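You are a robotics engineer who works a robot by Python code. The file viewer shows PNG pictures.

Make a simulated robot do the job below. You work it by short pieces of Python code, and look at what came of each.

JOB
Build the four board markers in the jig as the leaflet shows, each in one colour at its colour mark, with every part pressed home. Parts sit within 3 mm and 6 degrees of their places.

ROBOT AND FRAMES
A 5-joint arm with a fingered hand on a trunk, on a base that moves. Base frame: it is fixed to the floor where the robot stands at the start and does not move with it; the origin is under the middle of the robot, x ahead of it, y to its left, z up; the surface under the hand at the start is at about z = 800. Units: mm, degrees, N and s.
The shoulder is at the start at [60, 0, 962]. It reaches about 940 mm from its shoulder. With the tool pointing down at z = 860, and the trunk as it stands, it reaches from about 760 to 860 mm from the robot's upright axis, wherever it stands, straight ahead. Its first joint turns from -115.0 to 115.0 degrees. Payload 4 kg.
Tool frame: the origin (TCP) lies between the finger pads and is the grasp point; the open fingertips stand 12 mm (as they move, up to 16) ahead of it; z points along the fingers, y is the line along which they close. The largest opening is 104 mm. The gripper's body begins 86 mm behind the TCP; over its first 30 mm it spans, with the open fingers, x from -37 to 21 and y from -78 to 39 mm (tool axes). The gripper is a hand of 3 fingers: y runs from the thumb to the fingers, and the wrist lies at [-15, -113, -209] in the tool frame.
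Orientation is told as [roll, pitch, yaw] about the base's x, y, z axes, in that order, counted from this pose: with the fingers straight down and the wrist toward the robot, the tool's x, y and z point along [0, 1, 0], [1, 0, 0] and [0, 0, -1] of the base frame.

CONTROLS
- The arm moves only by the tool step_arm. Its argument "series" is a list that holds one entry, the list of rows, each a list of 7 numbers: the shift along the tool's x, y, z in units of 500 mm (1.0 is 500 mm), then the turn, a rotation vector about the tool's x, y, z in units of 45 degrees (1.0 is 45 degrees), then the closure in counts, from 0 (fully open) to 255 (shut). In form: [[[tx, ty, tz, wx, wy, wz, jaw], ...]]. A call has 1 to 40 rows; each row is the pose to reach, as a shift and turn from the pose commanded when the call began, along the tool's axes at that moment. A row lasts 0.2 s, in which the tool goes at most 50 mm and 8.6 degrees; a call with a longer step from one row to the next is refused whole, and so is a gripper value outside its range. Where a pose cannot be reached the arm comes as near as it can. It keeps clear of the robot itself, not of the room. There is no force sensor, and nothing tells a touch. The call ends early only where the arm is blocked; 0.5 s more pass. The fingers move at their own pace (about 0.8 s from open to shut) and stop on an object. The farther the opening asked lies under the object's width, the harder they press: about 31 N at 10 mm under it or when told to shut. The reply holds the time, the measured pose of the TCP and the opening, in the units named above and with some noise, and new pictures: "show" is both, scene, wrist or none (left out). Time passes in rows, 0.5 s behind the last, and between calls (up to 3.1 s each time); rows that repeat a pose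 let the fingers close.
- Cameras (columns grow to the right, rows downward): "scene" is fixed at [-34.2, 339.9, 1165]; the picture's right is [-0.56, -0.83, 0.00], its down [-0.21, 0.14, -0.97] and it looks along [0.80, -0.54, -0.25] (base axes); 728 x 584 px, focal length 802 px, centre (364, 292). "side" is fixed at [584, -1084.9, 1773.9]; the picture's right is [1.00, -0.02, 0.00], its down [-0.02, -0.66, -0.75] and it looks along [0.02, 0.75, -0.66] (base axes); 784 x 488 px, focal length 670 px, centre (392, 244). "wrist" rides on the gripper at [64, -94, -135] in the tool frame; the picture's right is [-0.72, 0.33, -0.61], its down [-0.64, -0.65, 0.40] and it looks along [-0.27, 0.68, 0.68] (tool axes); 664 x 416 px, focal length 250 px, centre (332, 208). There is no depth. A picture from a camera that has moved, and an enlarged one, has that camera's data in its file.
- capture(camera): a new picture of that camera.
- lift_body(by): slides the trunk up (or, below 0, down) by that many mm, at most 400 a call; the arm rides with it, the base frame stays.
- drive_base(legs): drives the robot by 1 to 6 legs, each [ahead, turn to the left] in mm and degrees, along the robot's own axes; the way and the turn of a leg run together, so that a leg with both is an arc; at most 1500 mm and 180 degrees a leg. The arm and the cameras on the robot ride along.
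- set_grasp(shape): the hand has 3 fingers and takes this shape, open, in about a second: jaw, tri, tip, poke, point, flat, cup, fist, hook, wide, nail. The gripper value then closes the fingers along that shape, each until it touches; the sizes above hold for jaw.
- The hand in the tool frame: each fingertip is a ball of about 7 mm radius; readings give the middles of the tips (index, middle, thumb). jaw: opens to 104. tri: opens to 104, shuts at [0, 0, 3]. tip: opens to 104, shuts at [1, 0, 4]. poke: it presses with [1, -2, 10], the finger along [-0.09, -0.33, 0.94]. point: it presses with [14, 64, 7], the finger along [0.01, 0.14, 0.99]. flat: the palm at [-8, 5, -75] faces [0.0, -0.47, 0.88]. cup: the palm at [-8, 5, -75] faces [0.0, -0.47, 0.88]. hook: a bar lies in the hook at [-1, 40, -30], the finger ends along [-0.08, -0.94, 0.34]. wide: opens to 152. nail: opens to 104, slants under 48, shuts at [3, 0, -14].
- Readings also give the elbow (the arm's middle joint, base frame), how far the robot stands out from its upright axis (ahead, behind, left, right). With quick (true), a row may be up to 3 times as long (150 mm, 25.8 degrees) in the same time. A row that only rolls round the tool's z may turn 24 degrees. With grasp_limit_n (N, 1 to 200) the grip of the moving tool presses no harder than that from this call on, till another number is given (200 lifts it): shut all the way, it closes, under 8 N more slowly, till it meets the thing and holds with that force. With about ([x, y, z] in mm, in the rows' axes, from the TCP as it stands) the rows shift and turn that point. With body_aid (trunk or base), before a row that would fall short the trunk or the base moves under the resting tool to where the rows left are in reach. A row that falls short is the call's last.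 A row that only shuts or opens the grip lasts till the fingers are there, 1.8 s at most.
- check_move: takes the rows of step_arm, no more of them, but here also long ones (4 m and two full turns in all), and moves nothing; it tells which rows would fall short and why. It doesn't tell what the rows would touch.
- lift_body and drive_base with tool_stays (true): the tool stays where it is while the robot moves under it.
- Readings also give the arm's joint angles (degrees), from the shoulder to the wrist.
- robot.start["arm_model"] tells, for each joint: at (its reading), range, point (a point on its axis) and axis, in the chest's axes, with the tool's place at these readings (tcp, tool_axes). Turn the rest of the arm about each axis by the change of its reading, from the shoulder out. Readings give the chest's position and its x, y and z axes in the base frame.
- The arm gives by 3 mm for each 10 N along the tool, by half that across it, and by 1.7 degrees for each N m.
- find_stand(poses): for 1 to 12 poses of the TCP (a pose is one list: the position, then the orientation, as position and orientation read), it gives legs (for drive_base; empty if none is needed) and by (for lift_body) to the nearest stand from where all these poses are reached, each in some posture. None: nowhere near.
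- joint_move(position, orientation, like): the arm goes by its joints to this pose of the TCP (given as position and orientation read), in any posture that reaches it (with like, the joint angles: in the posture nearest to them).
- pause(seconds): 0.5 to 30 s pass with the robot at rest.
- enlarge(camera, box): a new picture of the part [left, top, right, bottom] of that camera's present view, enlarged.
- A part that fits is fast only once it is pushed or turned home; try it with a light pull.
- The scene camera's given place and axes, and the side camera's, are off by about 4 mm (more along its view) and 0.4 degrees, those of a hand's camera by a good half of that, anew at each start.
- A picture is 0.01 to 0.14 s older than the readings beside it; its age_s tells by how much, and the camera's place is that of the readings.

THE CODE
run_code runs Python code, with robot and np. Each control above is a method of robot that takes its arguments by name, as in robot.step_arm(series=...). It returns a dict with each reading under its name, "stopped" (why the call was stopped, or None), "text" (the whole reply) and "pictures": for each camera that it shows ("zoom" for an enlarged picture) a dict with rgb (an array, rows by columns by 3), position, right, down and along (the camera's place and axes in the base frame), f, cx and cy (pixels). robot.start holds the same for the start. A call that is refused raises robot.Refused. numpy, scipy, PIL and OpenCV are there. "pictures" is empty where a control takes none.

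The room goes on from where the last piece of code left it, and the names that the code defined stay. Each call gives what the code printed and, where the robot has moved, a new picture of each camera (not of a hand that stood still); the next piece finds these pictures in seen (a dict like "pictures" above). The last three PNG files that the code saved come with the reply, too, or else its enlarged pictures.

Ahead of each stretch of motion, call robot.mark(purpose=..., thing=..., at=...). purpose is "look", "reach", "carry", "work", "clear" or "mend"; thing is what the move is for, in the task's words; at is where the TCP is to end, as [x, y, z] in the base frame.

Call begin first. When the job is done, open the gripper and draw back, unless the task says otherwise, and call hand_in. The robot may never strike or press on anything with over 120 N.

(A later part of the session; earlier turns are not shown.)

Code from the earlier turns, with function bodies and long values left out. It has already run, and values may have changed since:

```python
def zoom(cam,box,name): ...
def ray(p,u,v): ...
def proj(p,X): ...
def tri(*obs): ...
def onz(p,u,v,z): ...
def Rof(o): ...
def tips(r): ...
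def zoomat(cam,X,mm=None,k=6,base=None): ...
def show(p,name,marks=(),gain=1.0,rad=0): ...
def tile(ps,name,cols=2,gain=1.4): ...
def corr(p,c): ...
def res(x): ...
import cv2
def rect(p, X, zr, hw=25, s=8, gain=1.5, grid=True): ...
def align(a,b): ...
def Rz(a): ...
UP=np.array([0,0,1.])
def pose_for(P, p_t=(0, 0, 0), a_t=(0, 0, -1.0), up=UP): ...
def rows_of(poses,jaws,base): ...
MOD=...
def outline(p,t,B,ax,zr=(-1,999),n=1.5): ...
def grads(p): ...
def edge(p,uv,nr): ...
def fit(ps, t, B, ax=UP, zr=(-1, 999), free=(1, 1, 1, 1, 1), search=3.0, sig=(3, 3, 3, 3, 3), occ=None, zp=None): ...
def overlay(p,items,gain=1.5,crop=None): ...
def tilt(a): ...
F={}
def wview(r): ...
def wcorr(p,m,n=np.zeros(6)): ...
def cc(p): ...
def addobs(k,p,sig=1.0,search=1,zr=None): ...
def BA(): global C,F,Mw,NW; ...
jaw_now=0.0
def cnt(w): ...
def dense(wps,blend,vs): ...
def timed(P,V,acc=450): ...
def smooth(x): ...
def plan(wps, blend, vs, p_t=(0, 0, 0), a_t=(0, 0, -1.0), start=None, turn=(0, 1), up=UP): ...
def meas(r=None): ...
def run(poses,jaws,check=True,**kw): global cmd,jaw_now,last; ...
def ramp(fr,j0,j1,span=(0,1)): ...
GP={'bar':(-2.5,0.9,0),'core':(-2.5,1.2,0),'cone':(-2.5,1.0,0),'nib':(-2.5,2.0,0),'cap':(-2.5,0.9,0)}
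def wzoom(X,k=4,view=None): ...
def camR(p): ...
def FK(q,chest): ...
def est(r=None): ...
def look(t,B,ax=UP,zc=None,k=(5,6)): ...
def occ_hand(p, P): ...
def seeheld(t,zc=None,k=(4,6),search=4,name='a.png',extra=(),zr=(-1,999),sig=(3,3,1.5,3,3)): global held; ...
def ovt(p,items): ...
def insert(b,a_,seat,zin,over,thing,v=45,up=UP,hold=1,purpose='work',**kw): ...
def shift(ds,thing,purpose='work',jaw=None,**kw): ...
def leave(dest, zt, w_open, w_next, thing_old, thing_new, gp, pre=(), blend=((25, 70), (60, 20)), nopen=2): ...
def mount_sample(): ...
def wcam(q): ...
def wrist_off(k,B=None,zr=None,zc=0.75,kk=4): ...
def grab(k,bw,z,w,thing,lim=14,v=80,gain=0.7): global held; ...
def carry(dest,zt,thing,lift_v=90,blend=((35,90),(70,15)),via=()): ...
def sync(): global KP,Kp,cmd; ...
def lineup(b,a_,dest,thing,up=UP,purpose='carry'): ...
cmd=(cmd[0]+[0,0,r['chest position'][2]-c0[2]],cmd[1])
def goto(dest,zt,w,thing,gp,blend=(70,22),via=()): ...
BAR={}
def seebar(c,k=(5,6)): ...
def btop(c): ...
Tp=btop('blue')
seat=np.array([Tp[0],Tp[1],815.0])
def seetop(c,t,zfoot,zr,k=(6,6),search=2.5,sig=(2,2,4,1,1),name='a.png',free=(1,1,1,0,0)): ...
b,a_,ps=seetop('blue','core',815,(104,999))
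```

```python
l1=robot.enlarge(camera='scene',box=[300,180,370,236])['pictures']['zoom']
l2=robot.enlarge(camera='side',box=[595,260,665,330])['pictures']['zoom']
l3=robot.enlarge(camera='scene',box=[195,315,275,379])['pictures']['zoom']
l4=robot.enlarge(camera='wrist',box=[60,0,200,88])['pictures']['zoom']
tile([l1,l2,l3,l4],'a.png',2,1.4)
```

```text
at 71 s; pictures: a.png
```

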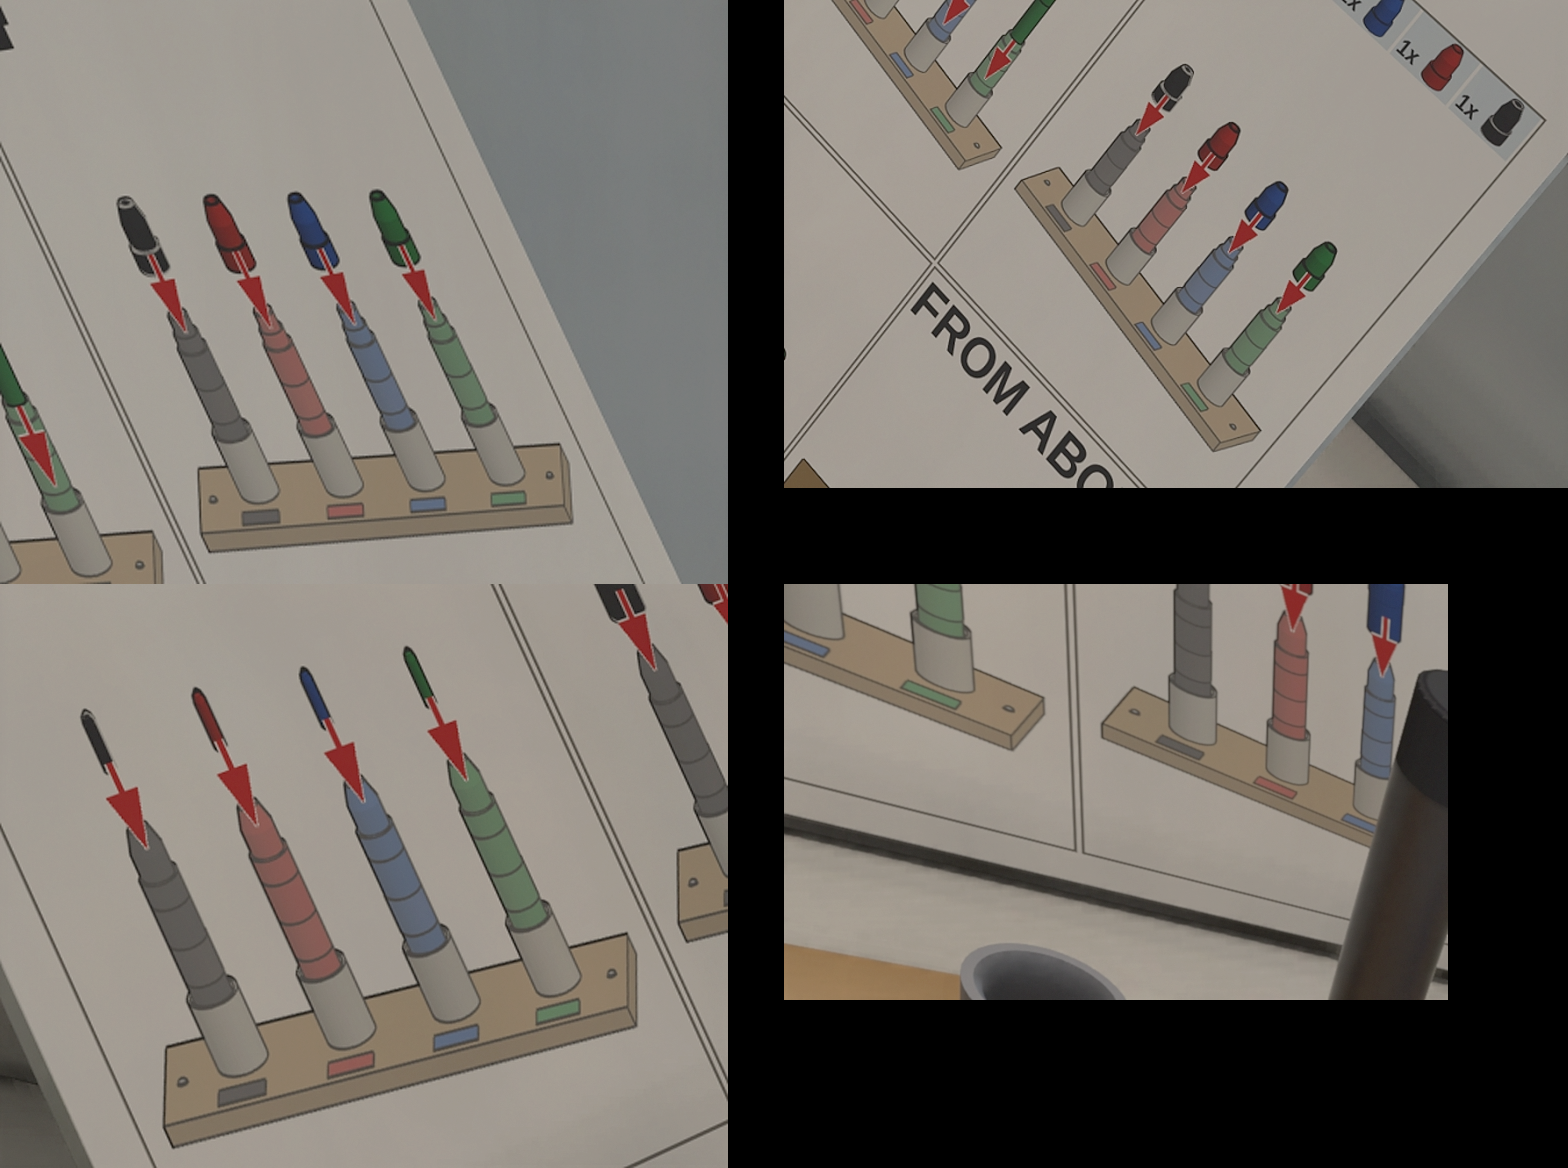

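```python
shift([0],'blue ink core',purpose='clear',jaw=cnt(32))
b,a_,ps=seetop('blue','core',816,(104,999))
```

```text
t=72.0 rows=1 pos=[ 568.  -265.   923.8] err=[0.53 0.1  0.11] rot=[ 0.13  0.1  -0.15] w=31.6 tips=[[5.8, 23.0, 3.9], [-11.2, 24.2, 4.0], [0.5, -23.8, 2.4]] chest=[-0.7, 0.5, 1081.1] stopped=None
blue core foot [ 569.5  -267.49  815.56] top [ 569.5  -267.49  929.36] [-0.  0.] [1.   0.97]
at 72 s; pictures: scene, wrist, side, a.png
```

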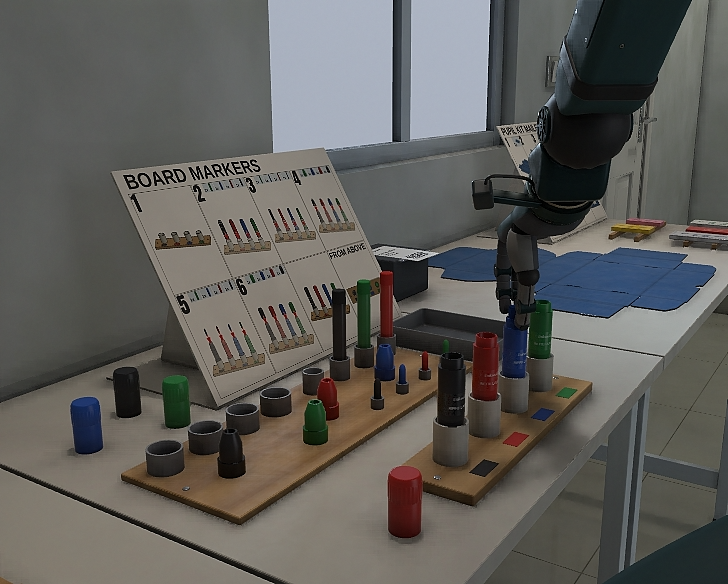

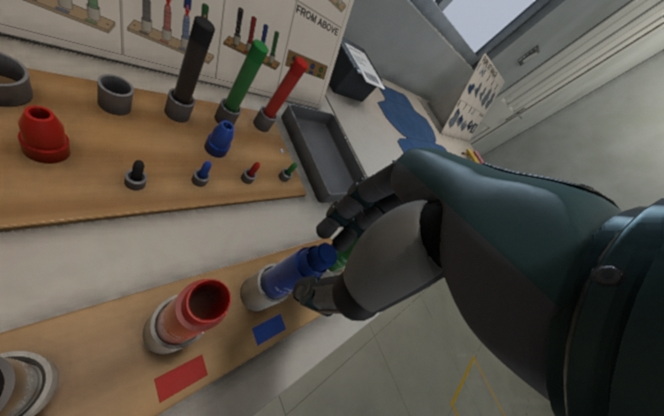

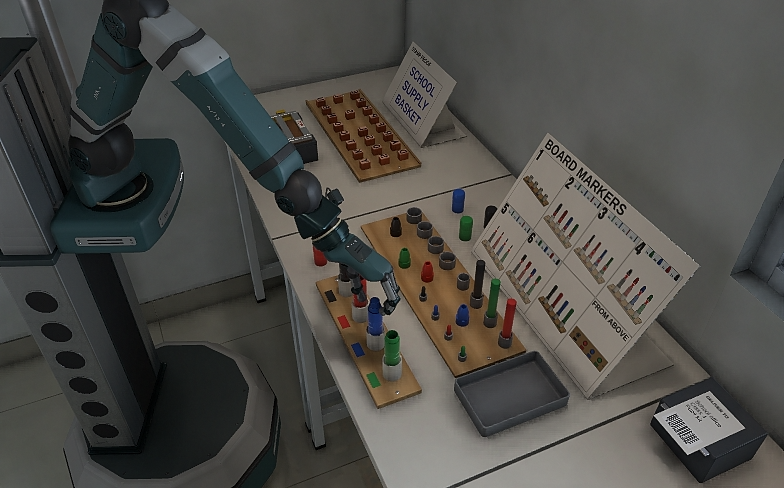

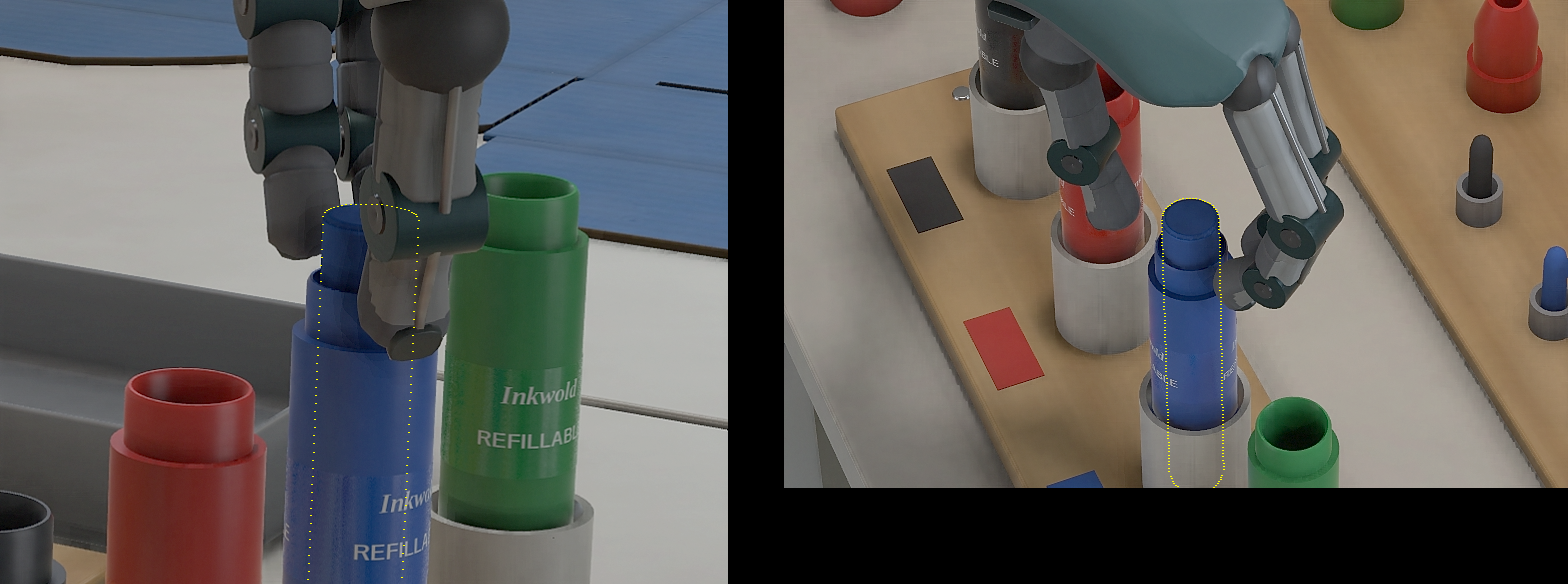

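```python
cs=[tri((robot.start['pictures']['scene'],112,171),(robot.start['pictures']['side'],548,133)),tri((robot.start['pictures']['scene'],324,148),(robot.start['pictures']['side'],700,263))]
print(cs)
sc0=dict(robot.start['pictures']['scene'],cam='scene');sd0=dict(robot.start['pictures']['side'],cam='side')
LA=tri((cc(sc0),112.5,171.5),(cc(sd0),548,133))[0];LB=tri((cc(sc0),324.5,148),(cc(sd0),700,263))[0];LC=onz(cc(sd0),586,398,800);print(LA,LB,LC)
eu=LB-LA;eu[2]=0;eu/=np.linalg.norm(eu);ev=LC-LB;ev-=eu*(ev@eu);ev/=np.linalg.norm(ev);ln=np.cross(eu,ev)
def onleaf(p,u,v):
    o,d=ray(p,u,v);X=o+d*((LA-o)@ln)/(d@ln);return np.array([(X-LA)@eu,(X-LA)@ev])
def leaf(p,u0,v0,w,h,s):
    G=LA+np.arange(u0,u0+w,1/s)[None,:,None]*eu+np.arange(v0,v0+h,1/s)[:,None,None]*ev;uv=proj(p,G).astype(np.float32)-.5
    return cv2.remap(p['rgb'],uv[...,0],uv[...,1],cv2.INTER_CUBIC)
l1['cam']='scene';l2['cam']='side'
c=onleaf(cc(l1),370,400);print(c)
im=leaf(cc(l1),c[0]-45,c[1]-35,90,75,16);tile([im],'a.png',1,1.6)
c=onleaf(cc(l2),400,280)
im=leaf(cc(l2),c[0]-45,c[1]-35,90,75,16);tile([im],'b.png',1,1.6)
```

```text
[(array([ 920.5 ,   51.84, 1066.02]), np.float64(1.9549485620286253)), (array([1078.53, -335.57, 1068.5 ]), np.float64(0.2251181912571587))]
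[ 913.88   50.21 1065.86] [1072.91 -334.58 1067.05] [ 935.81 -387.    800.  ]
[367.91 116.32]
at 72 s; pictures: a.png, b.png
```

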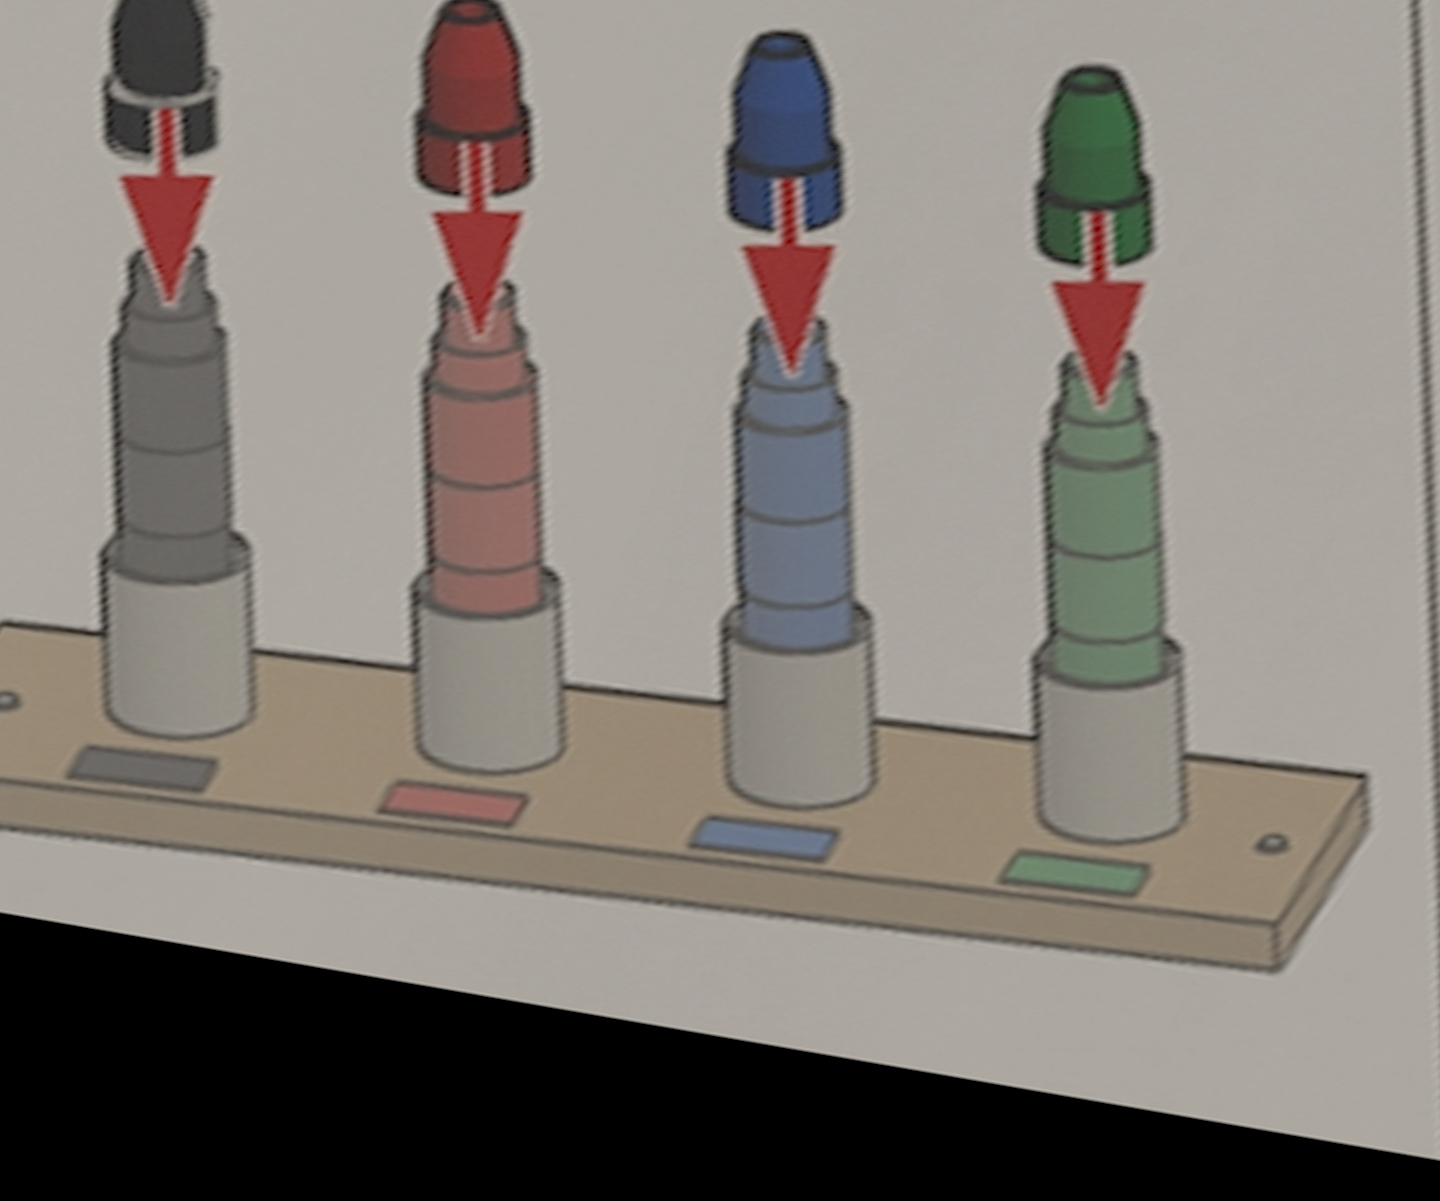

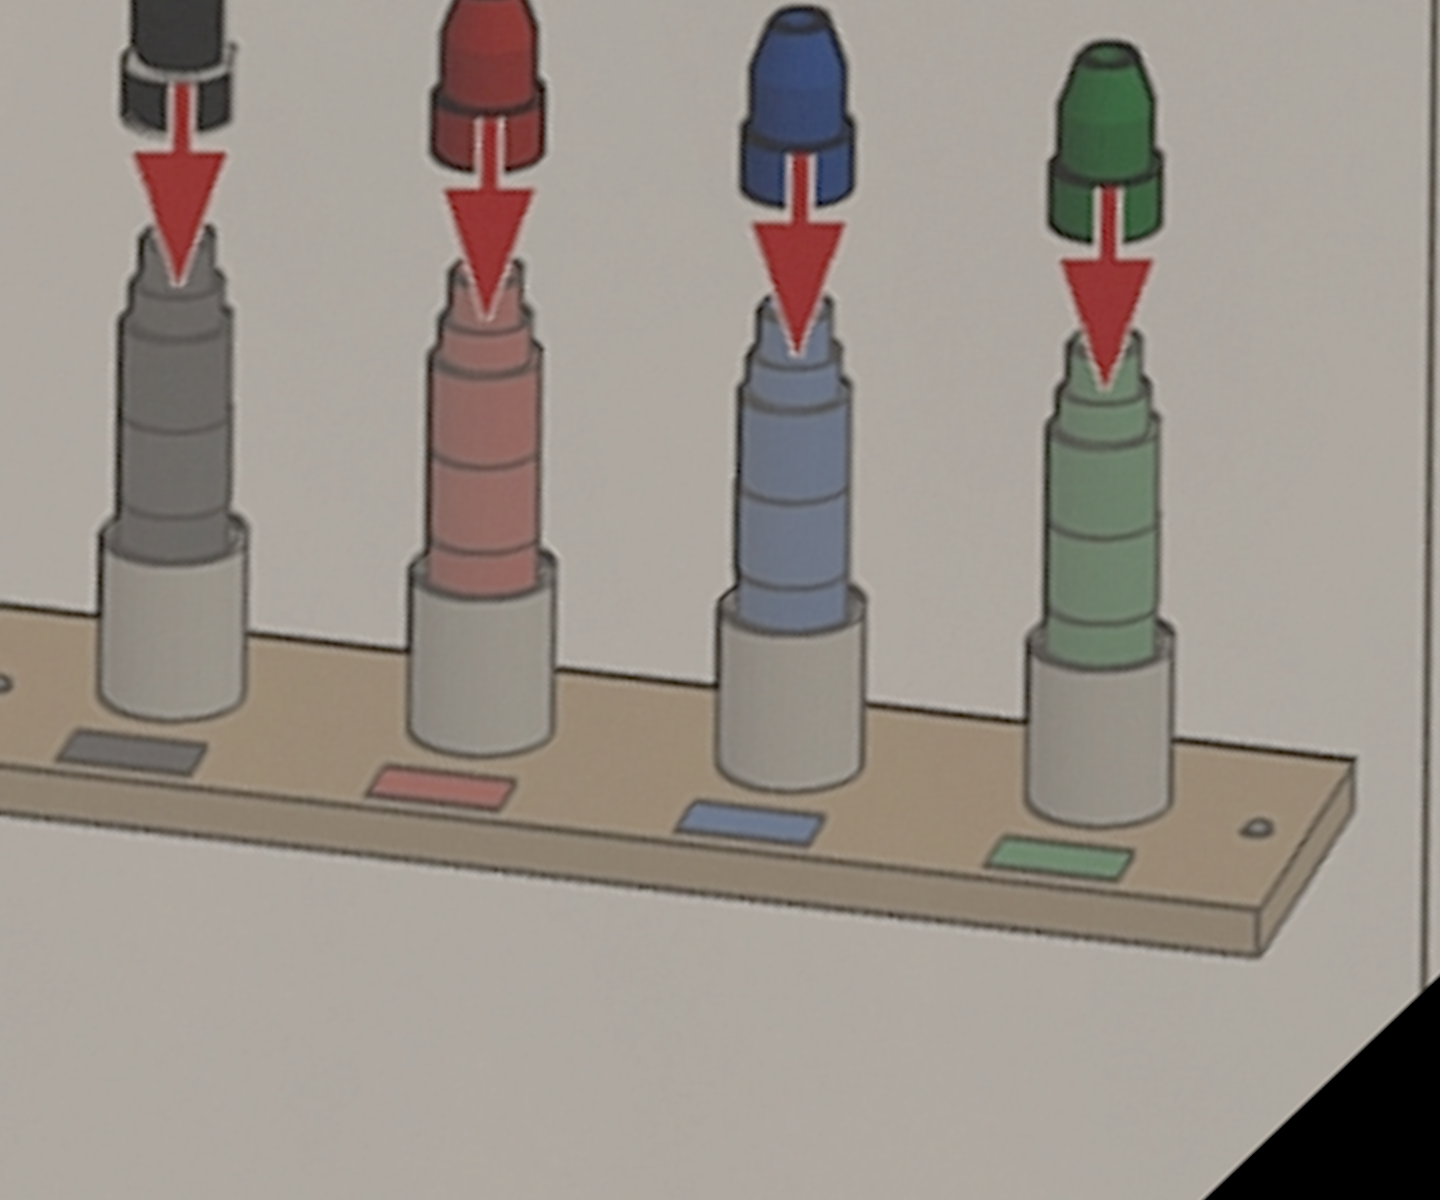

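```python
pp,RR=est();X=np.array([b[0],b[1],929.5]);d=X-(cmd[0]+cmd[1]@np.array(GP['core']));print(d)
shift([d*0.6,d,d],'blue ink core',jaw=[jaw_now,jaw_now,cnt(7)],grasp_limit_n=20)
shift([-3,-6.5,-6.5],'blue ink core')
b,a_,ps=seetop('blue','core',815.5,(104,999))
```

```text
[ 2.34 -1.06  5.81]
t=73.7 rows=3 pos=[ 571.2 -266.8  930.3] err=[ 1.39 -0.64  0.8 ] rot=[ 0.13  0.1  -0.15] w=11.1 tips=[[5.6, 13.4, 4.3], [-11.0, 11.8, 2.3], [-0.5, -11.0, 2.3]] chest=[-0.7, 0.5, 1081.2] stopped=None
t=74.8 rows=3 pos=[ 567.8 -266.4  927.6] err=[-2.01 -0.24  4.6 ] rot=[-0.04 -0.38 -0.14] w=12.3 tips=[[5.6, 13.4, 4.3], [-11.0, 11.8, 2.3], [-0.5, -11.0, 2.3]] chest=[-1.1, 0.5, 1080.7] stopped=None
blue core foot [ 570.56 -268.35  815.11] top [ 570.56 -268.35  928.91] [ 0. -0.] [1. 1.]
at 75 s; pictures: scene, wrist, side, a.png
```

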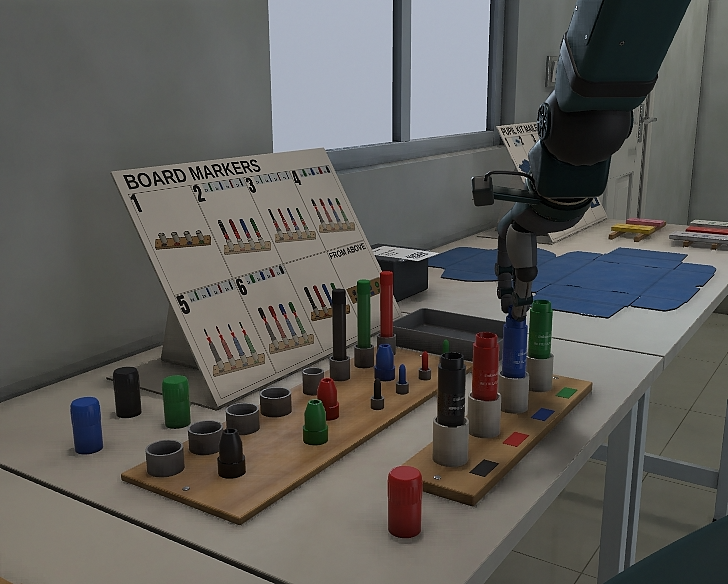

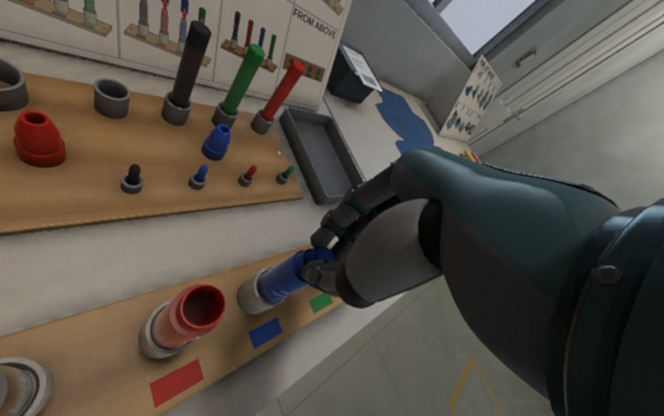

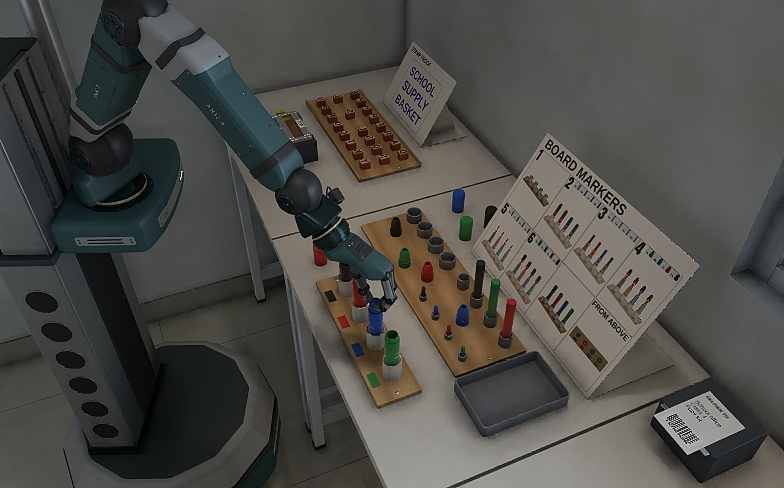

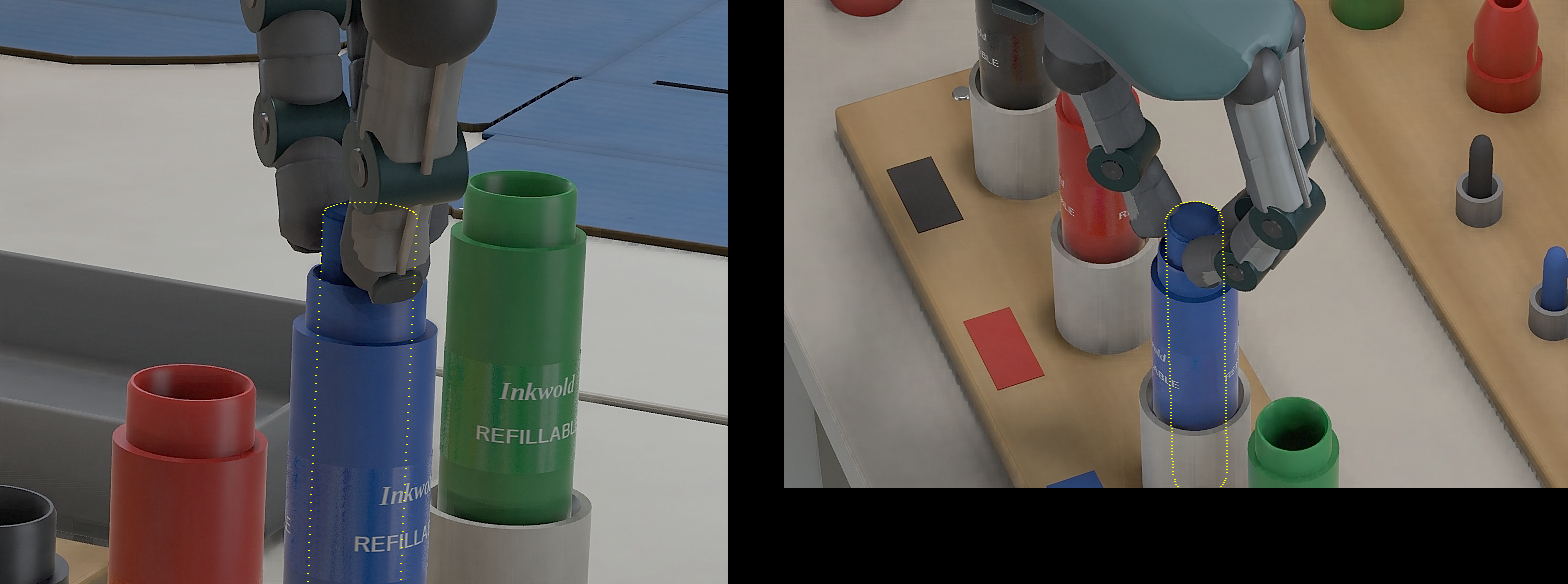

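```python
shift([5,10],'blue ink core')
b,a_,ps=seetop('blue','core',819,(102,999))
bb,aa,q=fit(look('bar',BAR['blue'][0],zc=80,k=(6,6)),'bar',BAR['blue'][0]+[0,0,1.5],zr=(48,999),search=3,occ=occ_hand,sig=(2,2,4,1,1));print('barrel',bb,q)
```

```text
t=75.7 rows=2 pos=[ 568.3 -266.4  933.8] err=[-1.51 -0.24  0.8 ] rot=[ 0.08  0.01 -0.25] w=11.8 tips=[[5.6, 13.4, 4.3], [-11.0, 11.8, 2.3], [-0.5, -11.0, 2.3]] chest=[0.6, 1.3, 1080.8] stopped=None
blue core foot [ 569.97 -268.27  820.  ] top [ 569.97 -268.27  933.8 ] [ 0. -0.] [1. 1.]
barrel [ 569.21 -267.68  811.64] [0.79 0.75]
at 76 s; pictures: scene, wrist, side, a.png
```

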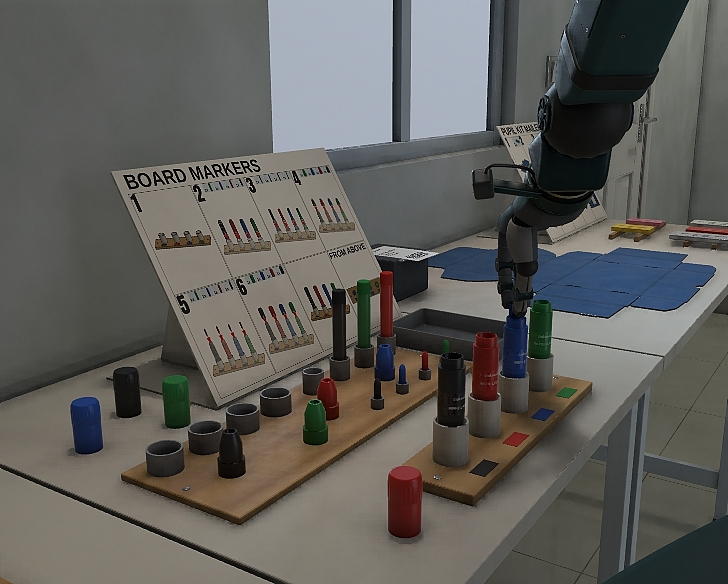

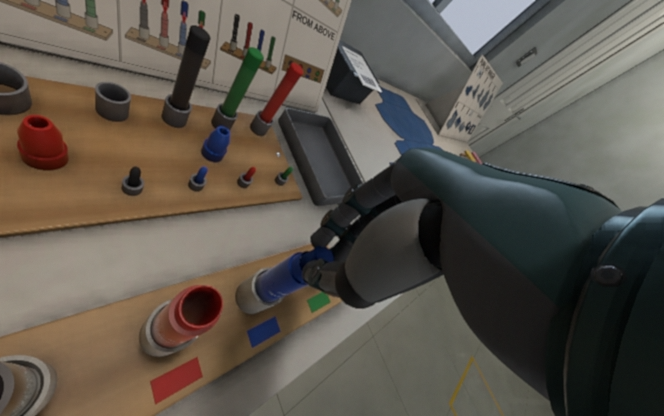

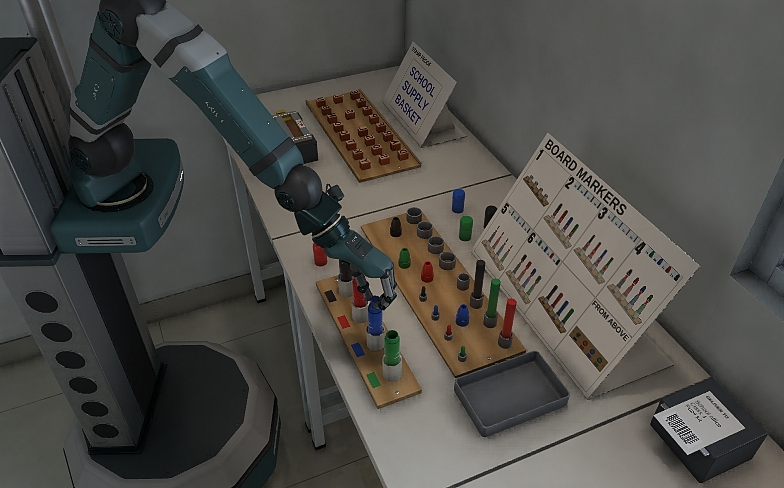

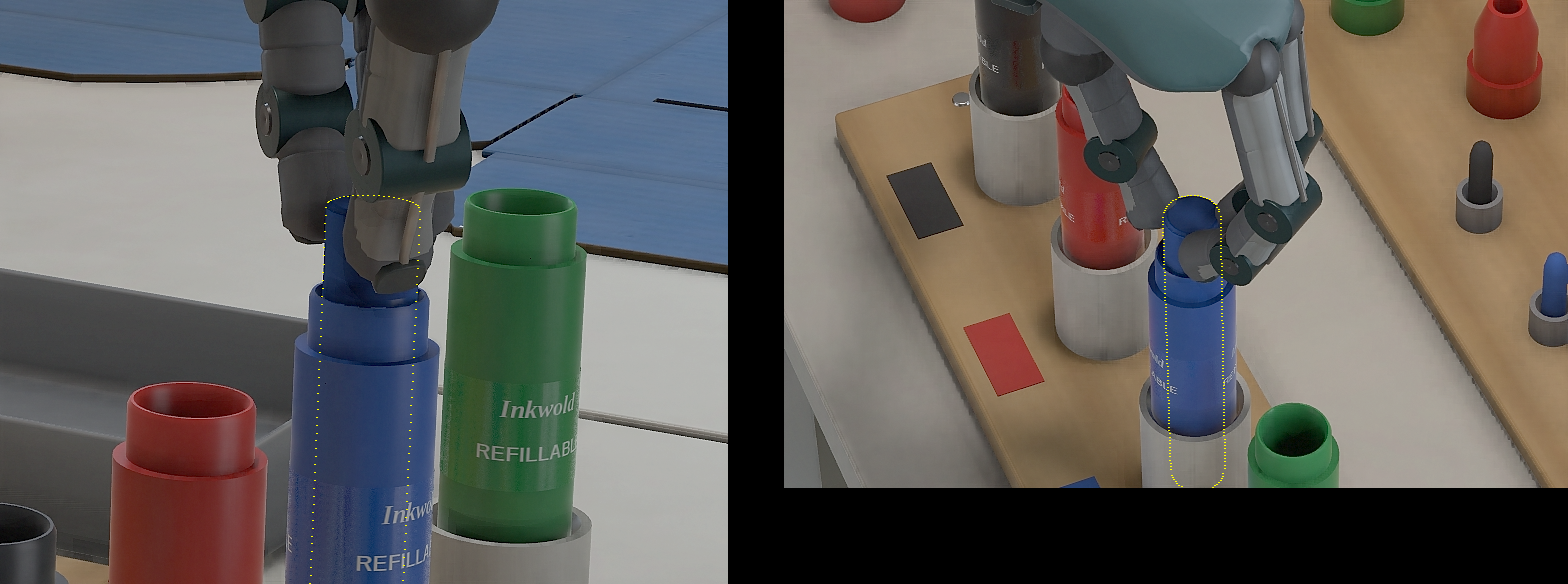

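```python
X=F['core_black'].copy();X[2]=938
leave(X,968,32,34,'blue ink core','black ink core',GP['core'],pre=(-4.5,),blend=((18,70),(70,20)))
bw,im=wrist_off('core_black')
b,a_,ps=seetop('blue','core',815.5,(106,999),name='b.png')
tile([im]+[ovt(p,[('core',F['core_black'],UP)]) for p in look('core',F['core_black'],zc=110,k=(6,6))[:1]],'a.png',2,1)
ps=seebar('black')
```

```text
t=77.0 rows=2 pos=[ 568.6 -266.4  927.9] err=[-1.21 -0.24 -0.6 ] rot=[ 0.08  0.01 -0.25] w=32.6 tips=[[6.3, 23.2, 3.8], [-11.5, 23.4, 3.6], [0.1, -22.8, 3.0]] chest=[0.5, 1.3, 1080.9] stopped=None
t=79.5 rows=10 pos=[ 768.1 -163.2  938.8] err=[0.25 2.16 0.8 ] rot=[0.02 0.1  0.04] w=34.6 tips=[[6.0, 24.2, 4.2], [-11.5, 23.4, 3.6], [-0.4, -25.1, 2.6]] chest=[0.6, 1.4, 1080.9] stopped=None
sync [0.73 2.72 0.89 0.08 0.08 0.02] -> [ 0.18  0.79  0.27  0.03 -0.    0.04]
wrist sees core_black off [-0.49  0.68  0.  ] [0.88] in tool [-3.59 -0.28 -0.  ] mount [  64.44  -94.71 -136.48] [  65.07  -94.93 -135.98]
blue core foot [ 568.72 -267.87  815.7 ] top [ 568.72 -267.87  929.5 ] [-0.  0.] [0.94 0.91]
black barrel top [ 512.24 -128.46  917.41] foot off [-0.44  0.59 -1.15] [ 0.26 -0.11] [0.74 0.71]
at 79 s; pictures: scene, wrist, side, b.png, a.png
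```

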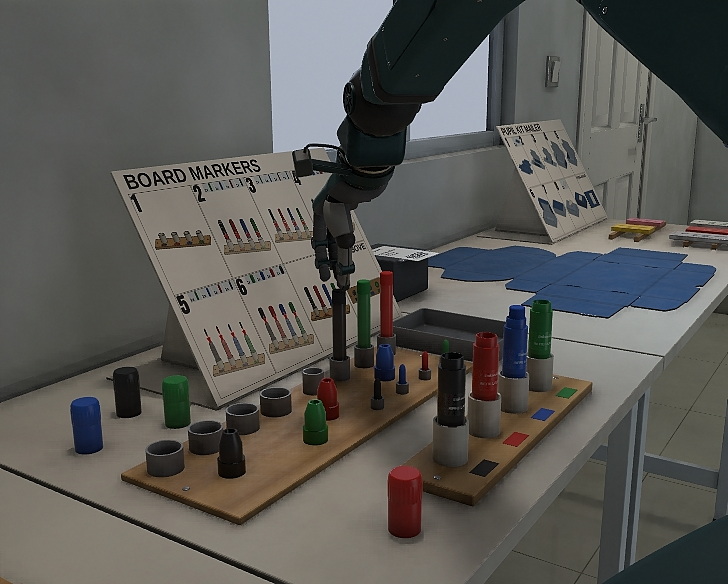

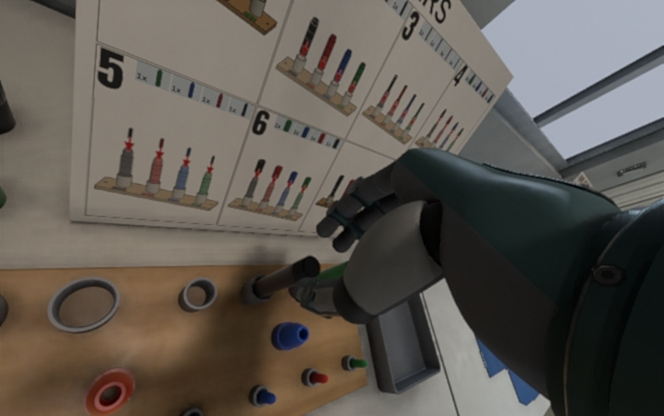

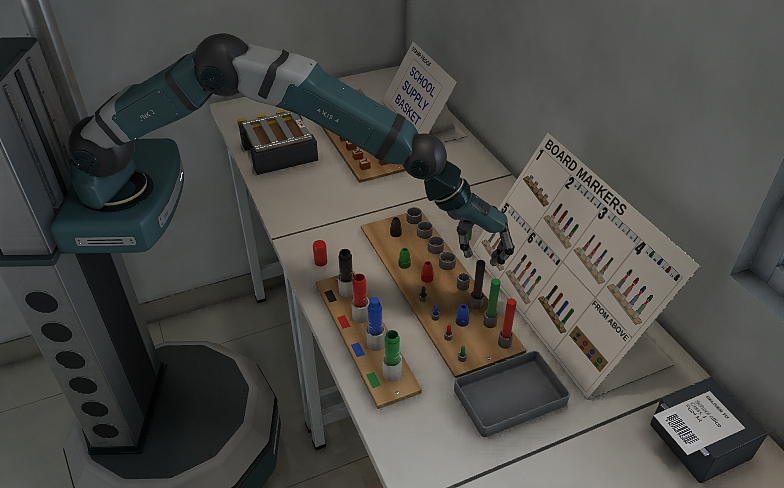

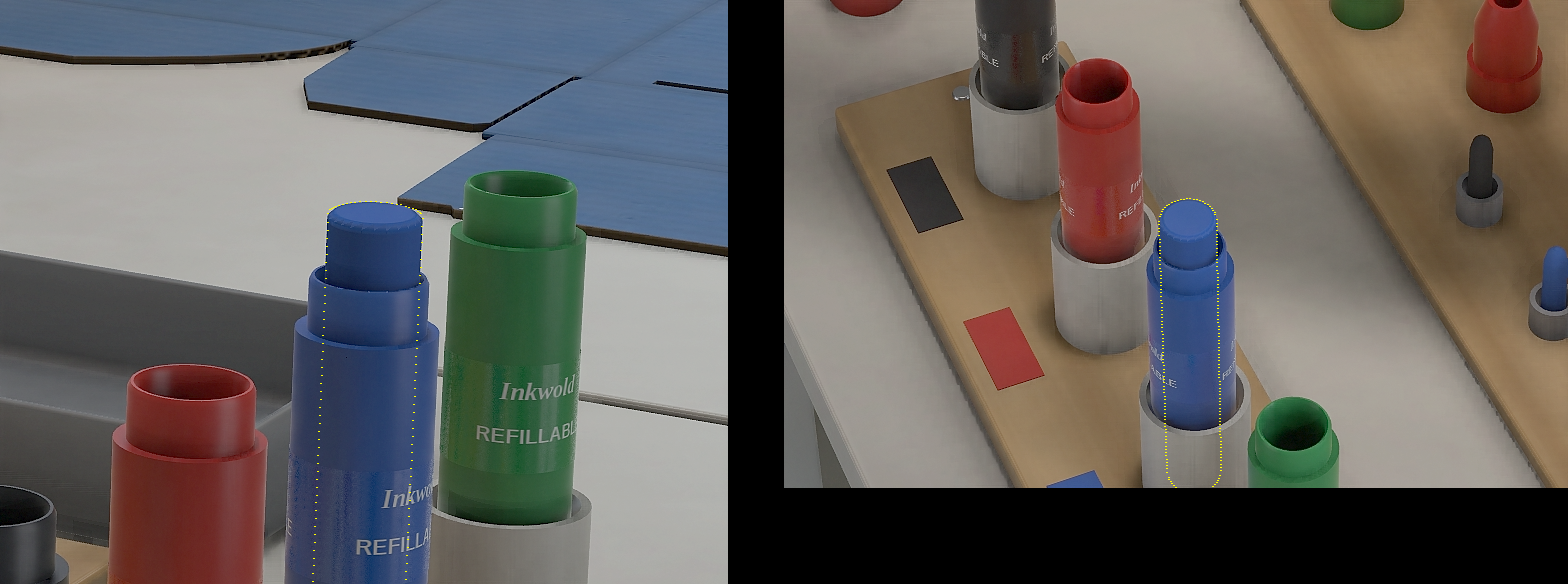

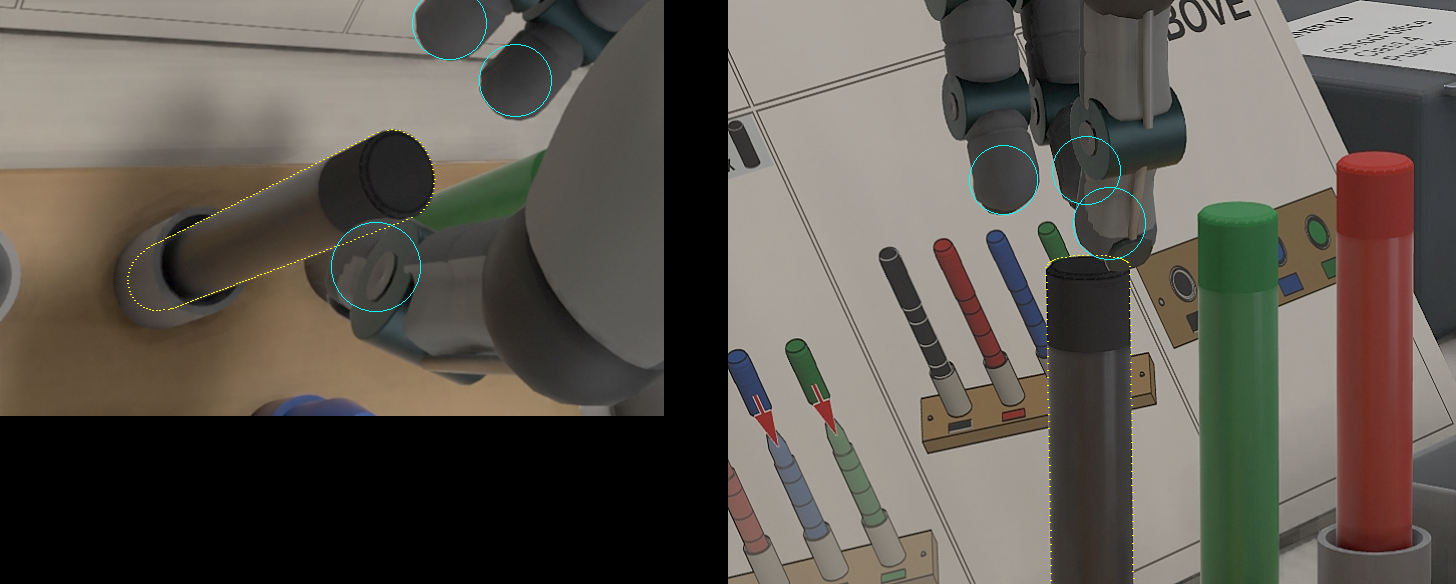

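```python
MOD['core']['rim']=[(113.4,8.2,'back'),(1.2,8.0,'front')];MOD['core']['sil']=[(2.2,8.4,113,8.4)]   # the true foot is 1.2 mm over the model's
grab('core_black',bw,918,9.5,'black ink core',lim=9,gain=0.7)
Tp=btop('black')
carry(Tp+[0,0,5],945,'black ink core',lift_v=130,blend=((95,100),(50,14)))
b,a_,ps=seeheld('core',zc=52,k=(3.8,6),extra=[('bar',*BAR['black'])]);print('off',b-Tp)
```

```text
correction [-0.91 -1.67]
t=81.7 rows=4 pos=[ 767.4 -166.   916.1] err=[ 0.29  0.24 -1.9 ] rot=[-0.07  0.12  0.03] w=12.7 tips=[[5.5, 12.2, 4.9], [-11.4, 11.0, 3.9], [0.2, -13.7, 3.0]] chest=[0.6, 1.3, 1080.9] stopped=None
t=84.6 rows=12 pos=[ 510.7 -127.9 1030.6] err=[-1.55 -0.8  -1.89] rot=[-0.13 -0.07 -0.06] w=10.4 tips=[[5.5, 12.2, 4.9], [-11.0, 9.8, 3.1], [0.0, -14.6, 2.8]] chest=[0.5, 1.4, 1080.9] stopped=None
sync [-1.34  0.3  -1.21 -0.09 -0.02 -0.01] -> [-0.33  0.08 -0.38 -0.02 -0.03  0.  ]
held foot [ 509.04 -126.77  922.89] tilt [ 0.41 -1.21] q [0.92 0.95] moved in hand [-1.91  1.57  1.69] [ 0.43 -1.3 ]
in tool [ -0.38  -1.89 108.38] [ 1.11 -0.81] at grip [-2.43 -0.41  3.03]
off [-3.2   1.69  5.48]
at 85 s; pictures: scene, wrist, side, a.png
```

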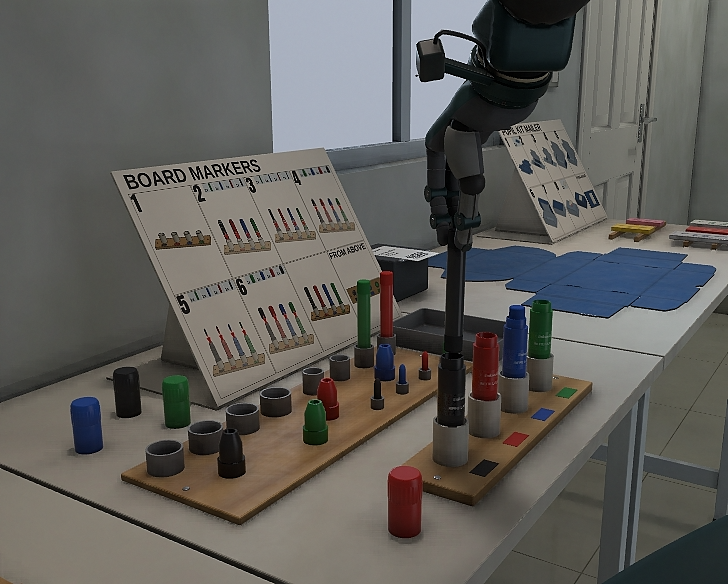

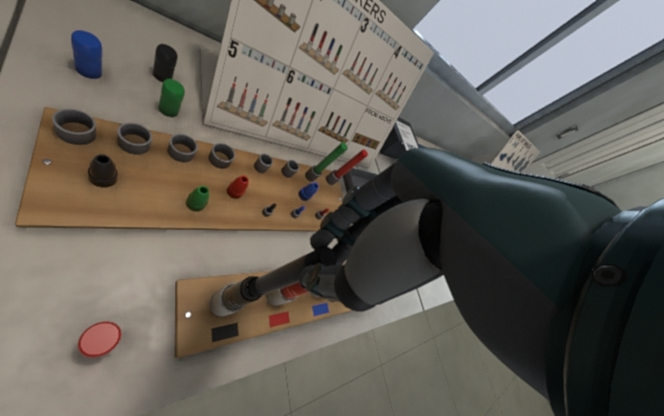

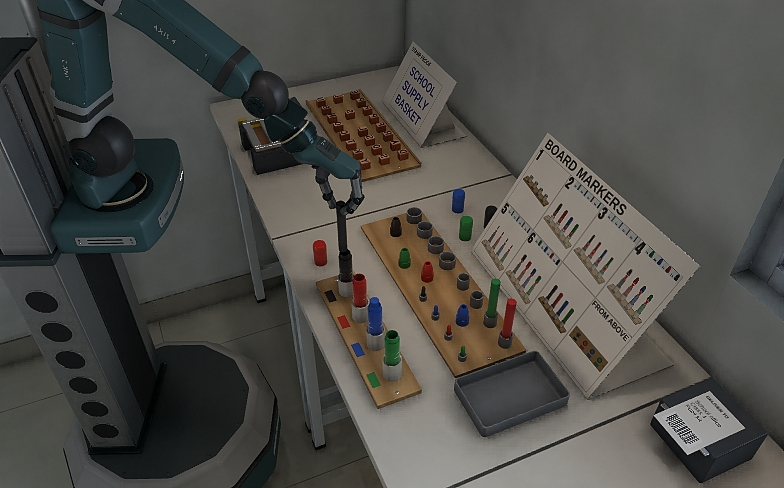

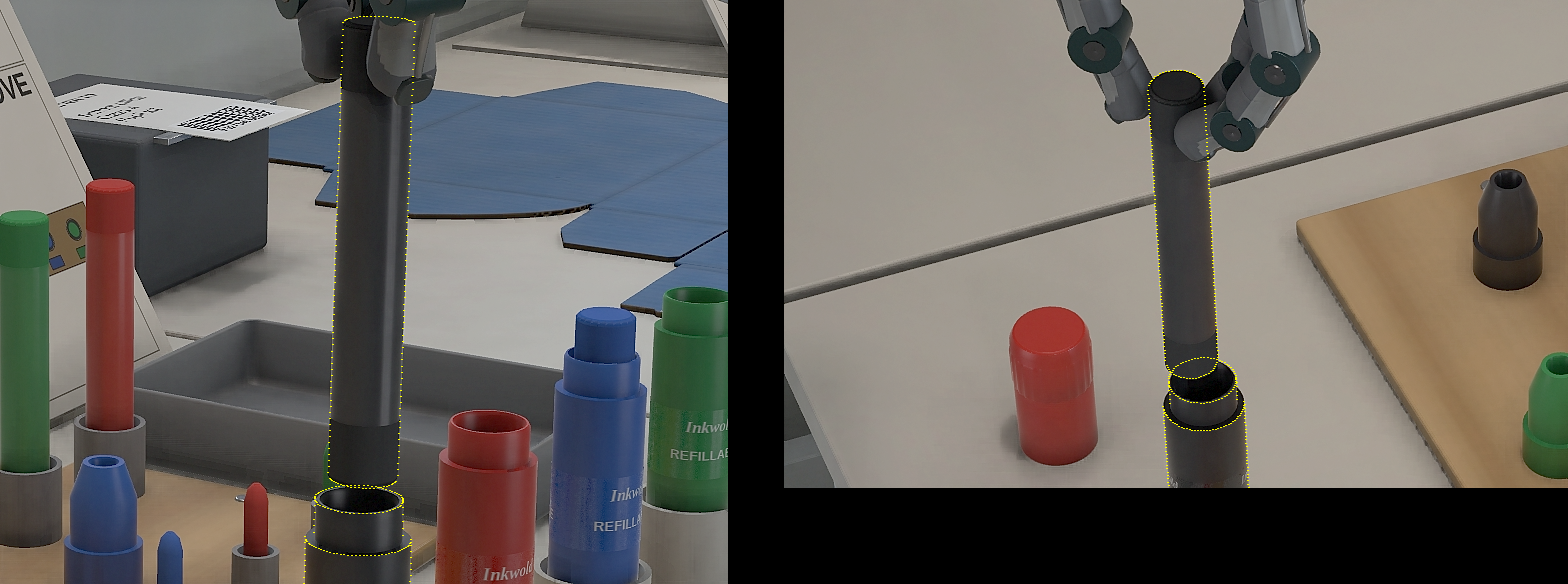

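```python
def slide_core(b,a_,Tp,thing):
    pc,Rc=cmd;p_t=Rc.T@(b-pc);a_t=Rc.T@a_;w1=Tp+[0,0,-0.3];w2=Tp-[0,0,10];w3=np.array([Tp[0],Tp[1],815.5]);l1=np.linalg.norm(w1-b)
    poses,fr=plan([w1,w2+[0.001,0,0],w3],[0.8,0],[15,35,110],p_t,a_t,turn=(0,l1/105))
    robot.mark(purpose='carry',thing=thing,at=[float(x) for x in poses[-1][0]])
    return run(poses,jaw_now)
def core_in(c,b,a_):
    Tp=btop(c)
    if np.hypot(*(b-Tp)[:2])>1.0 or np.hypot(*tilt(a_))>1.2:
        lineup(b,a_,Tp+[0,0,1.8],c+' ink core')
        b,a_,ps=seeheld('core',zc=52,k=(3.8,6),extra=[('bar',*BAR[c])],search=2.5);print('off',b-Tp)
    if np.hypot(*(b-Tp)[:2])<1.25 and b[2]>Tp[2]-1:
        slide_core(b,a_,Tp,c+' ink core');b,a_,ps=seetop(c,'core',816,(104,999),name='b.png')
    else: print('NOT inserted')
    return b,a_
b,a_=core_in('black',b,a_)
```

```text
t=85.5 rows=2 pos=[ 514.  -127.4 1028.4] err=[-0.28 -1.06 -0.03] rot=[ 0.04 -0.03 -0.11] w=11.0 tips=[[5.5, 12.2, 4.9], [-11.0, 9.8, 3.1], [0.0, -14.6, 2.8]] chest=[0.5, 1.3, 1080.9] stopped=None
held foot [ 513.   -126.8   919.48] tilt [ 0.01 -1.24] q [0.91 0.91] moved in hand [-0.16  2.08 -0.63] [ 0.12 -1.18]
in tool [  1.59  -2.63 108.96] [ 2.21 -1.24] at grip [-2.5  -0.33  3.1 ]
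off [0.76 1.66 2.07]
NOT inserted
at 85 s; pictures: scene, wrist, side, a.png
```

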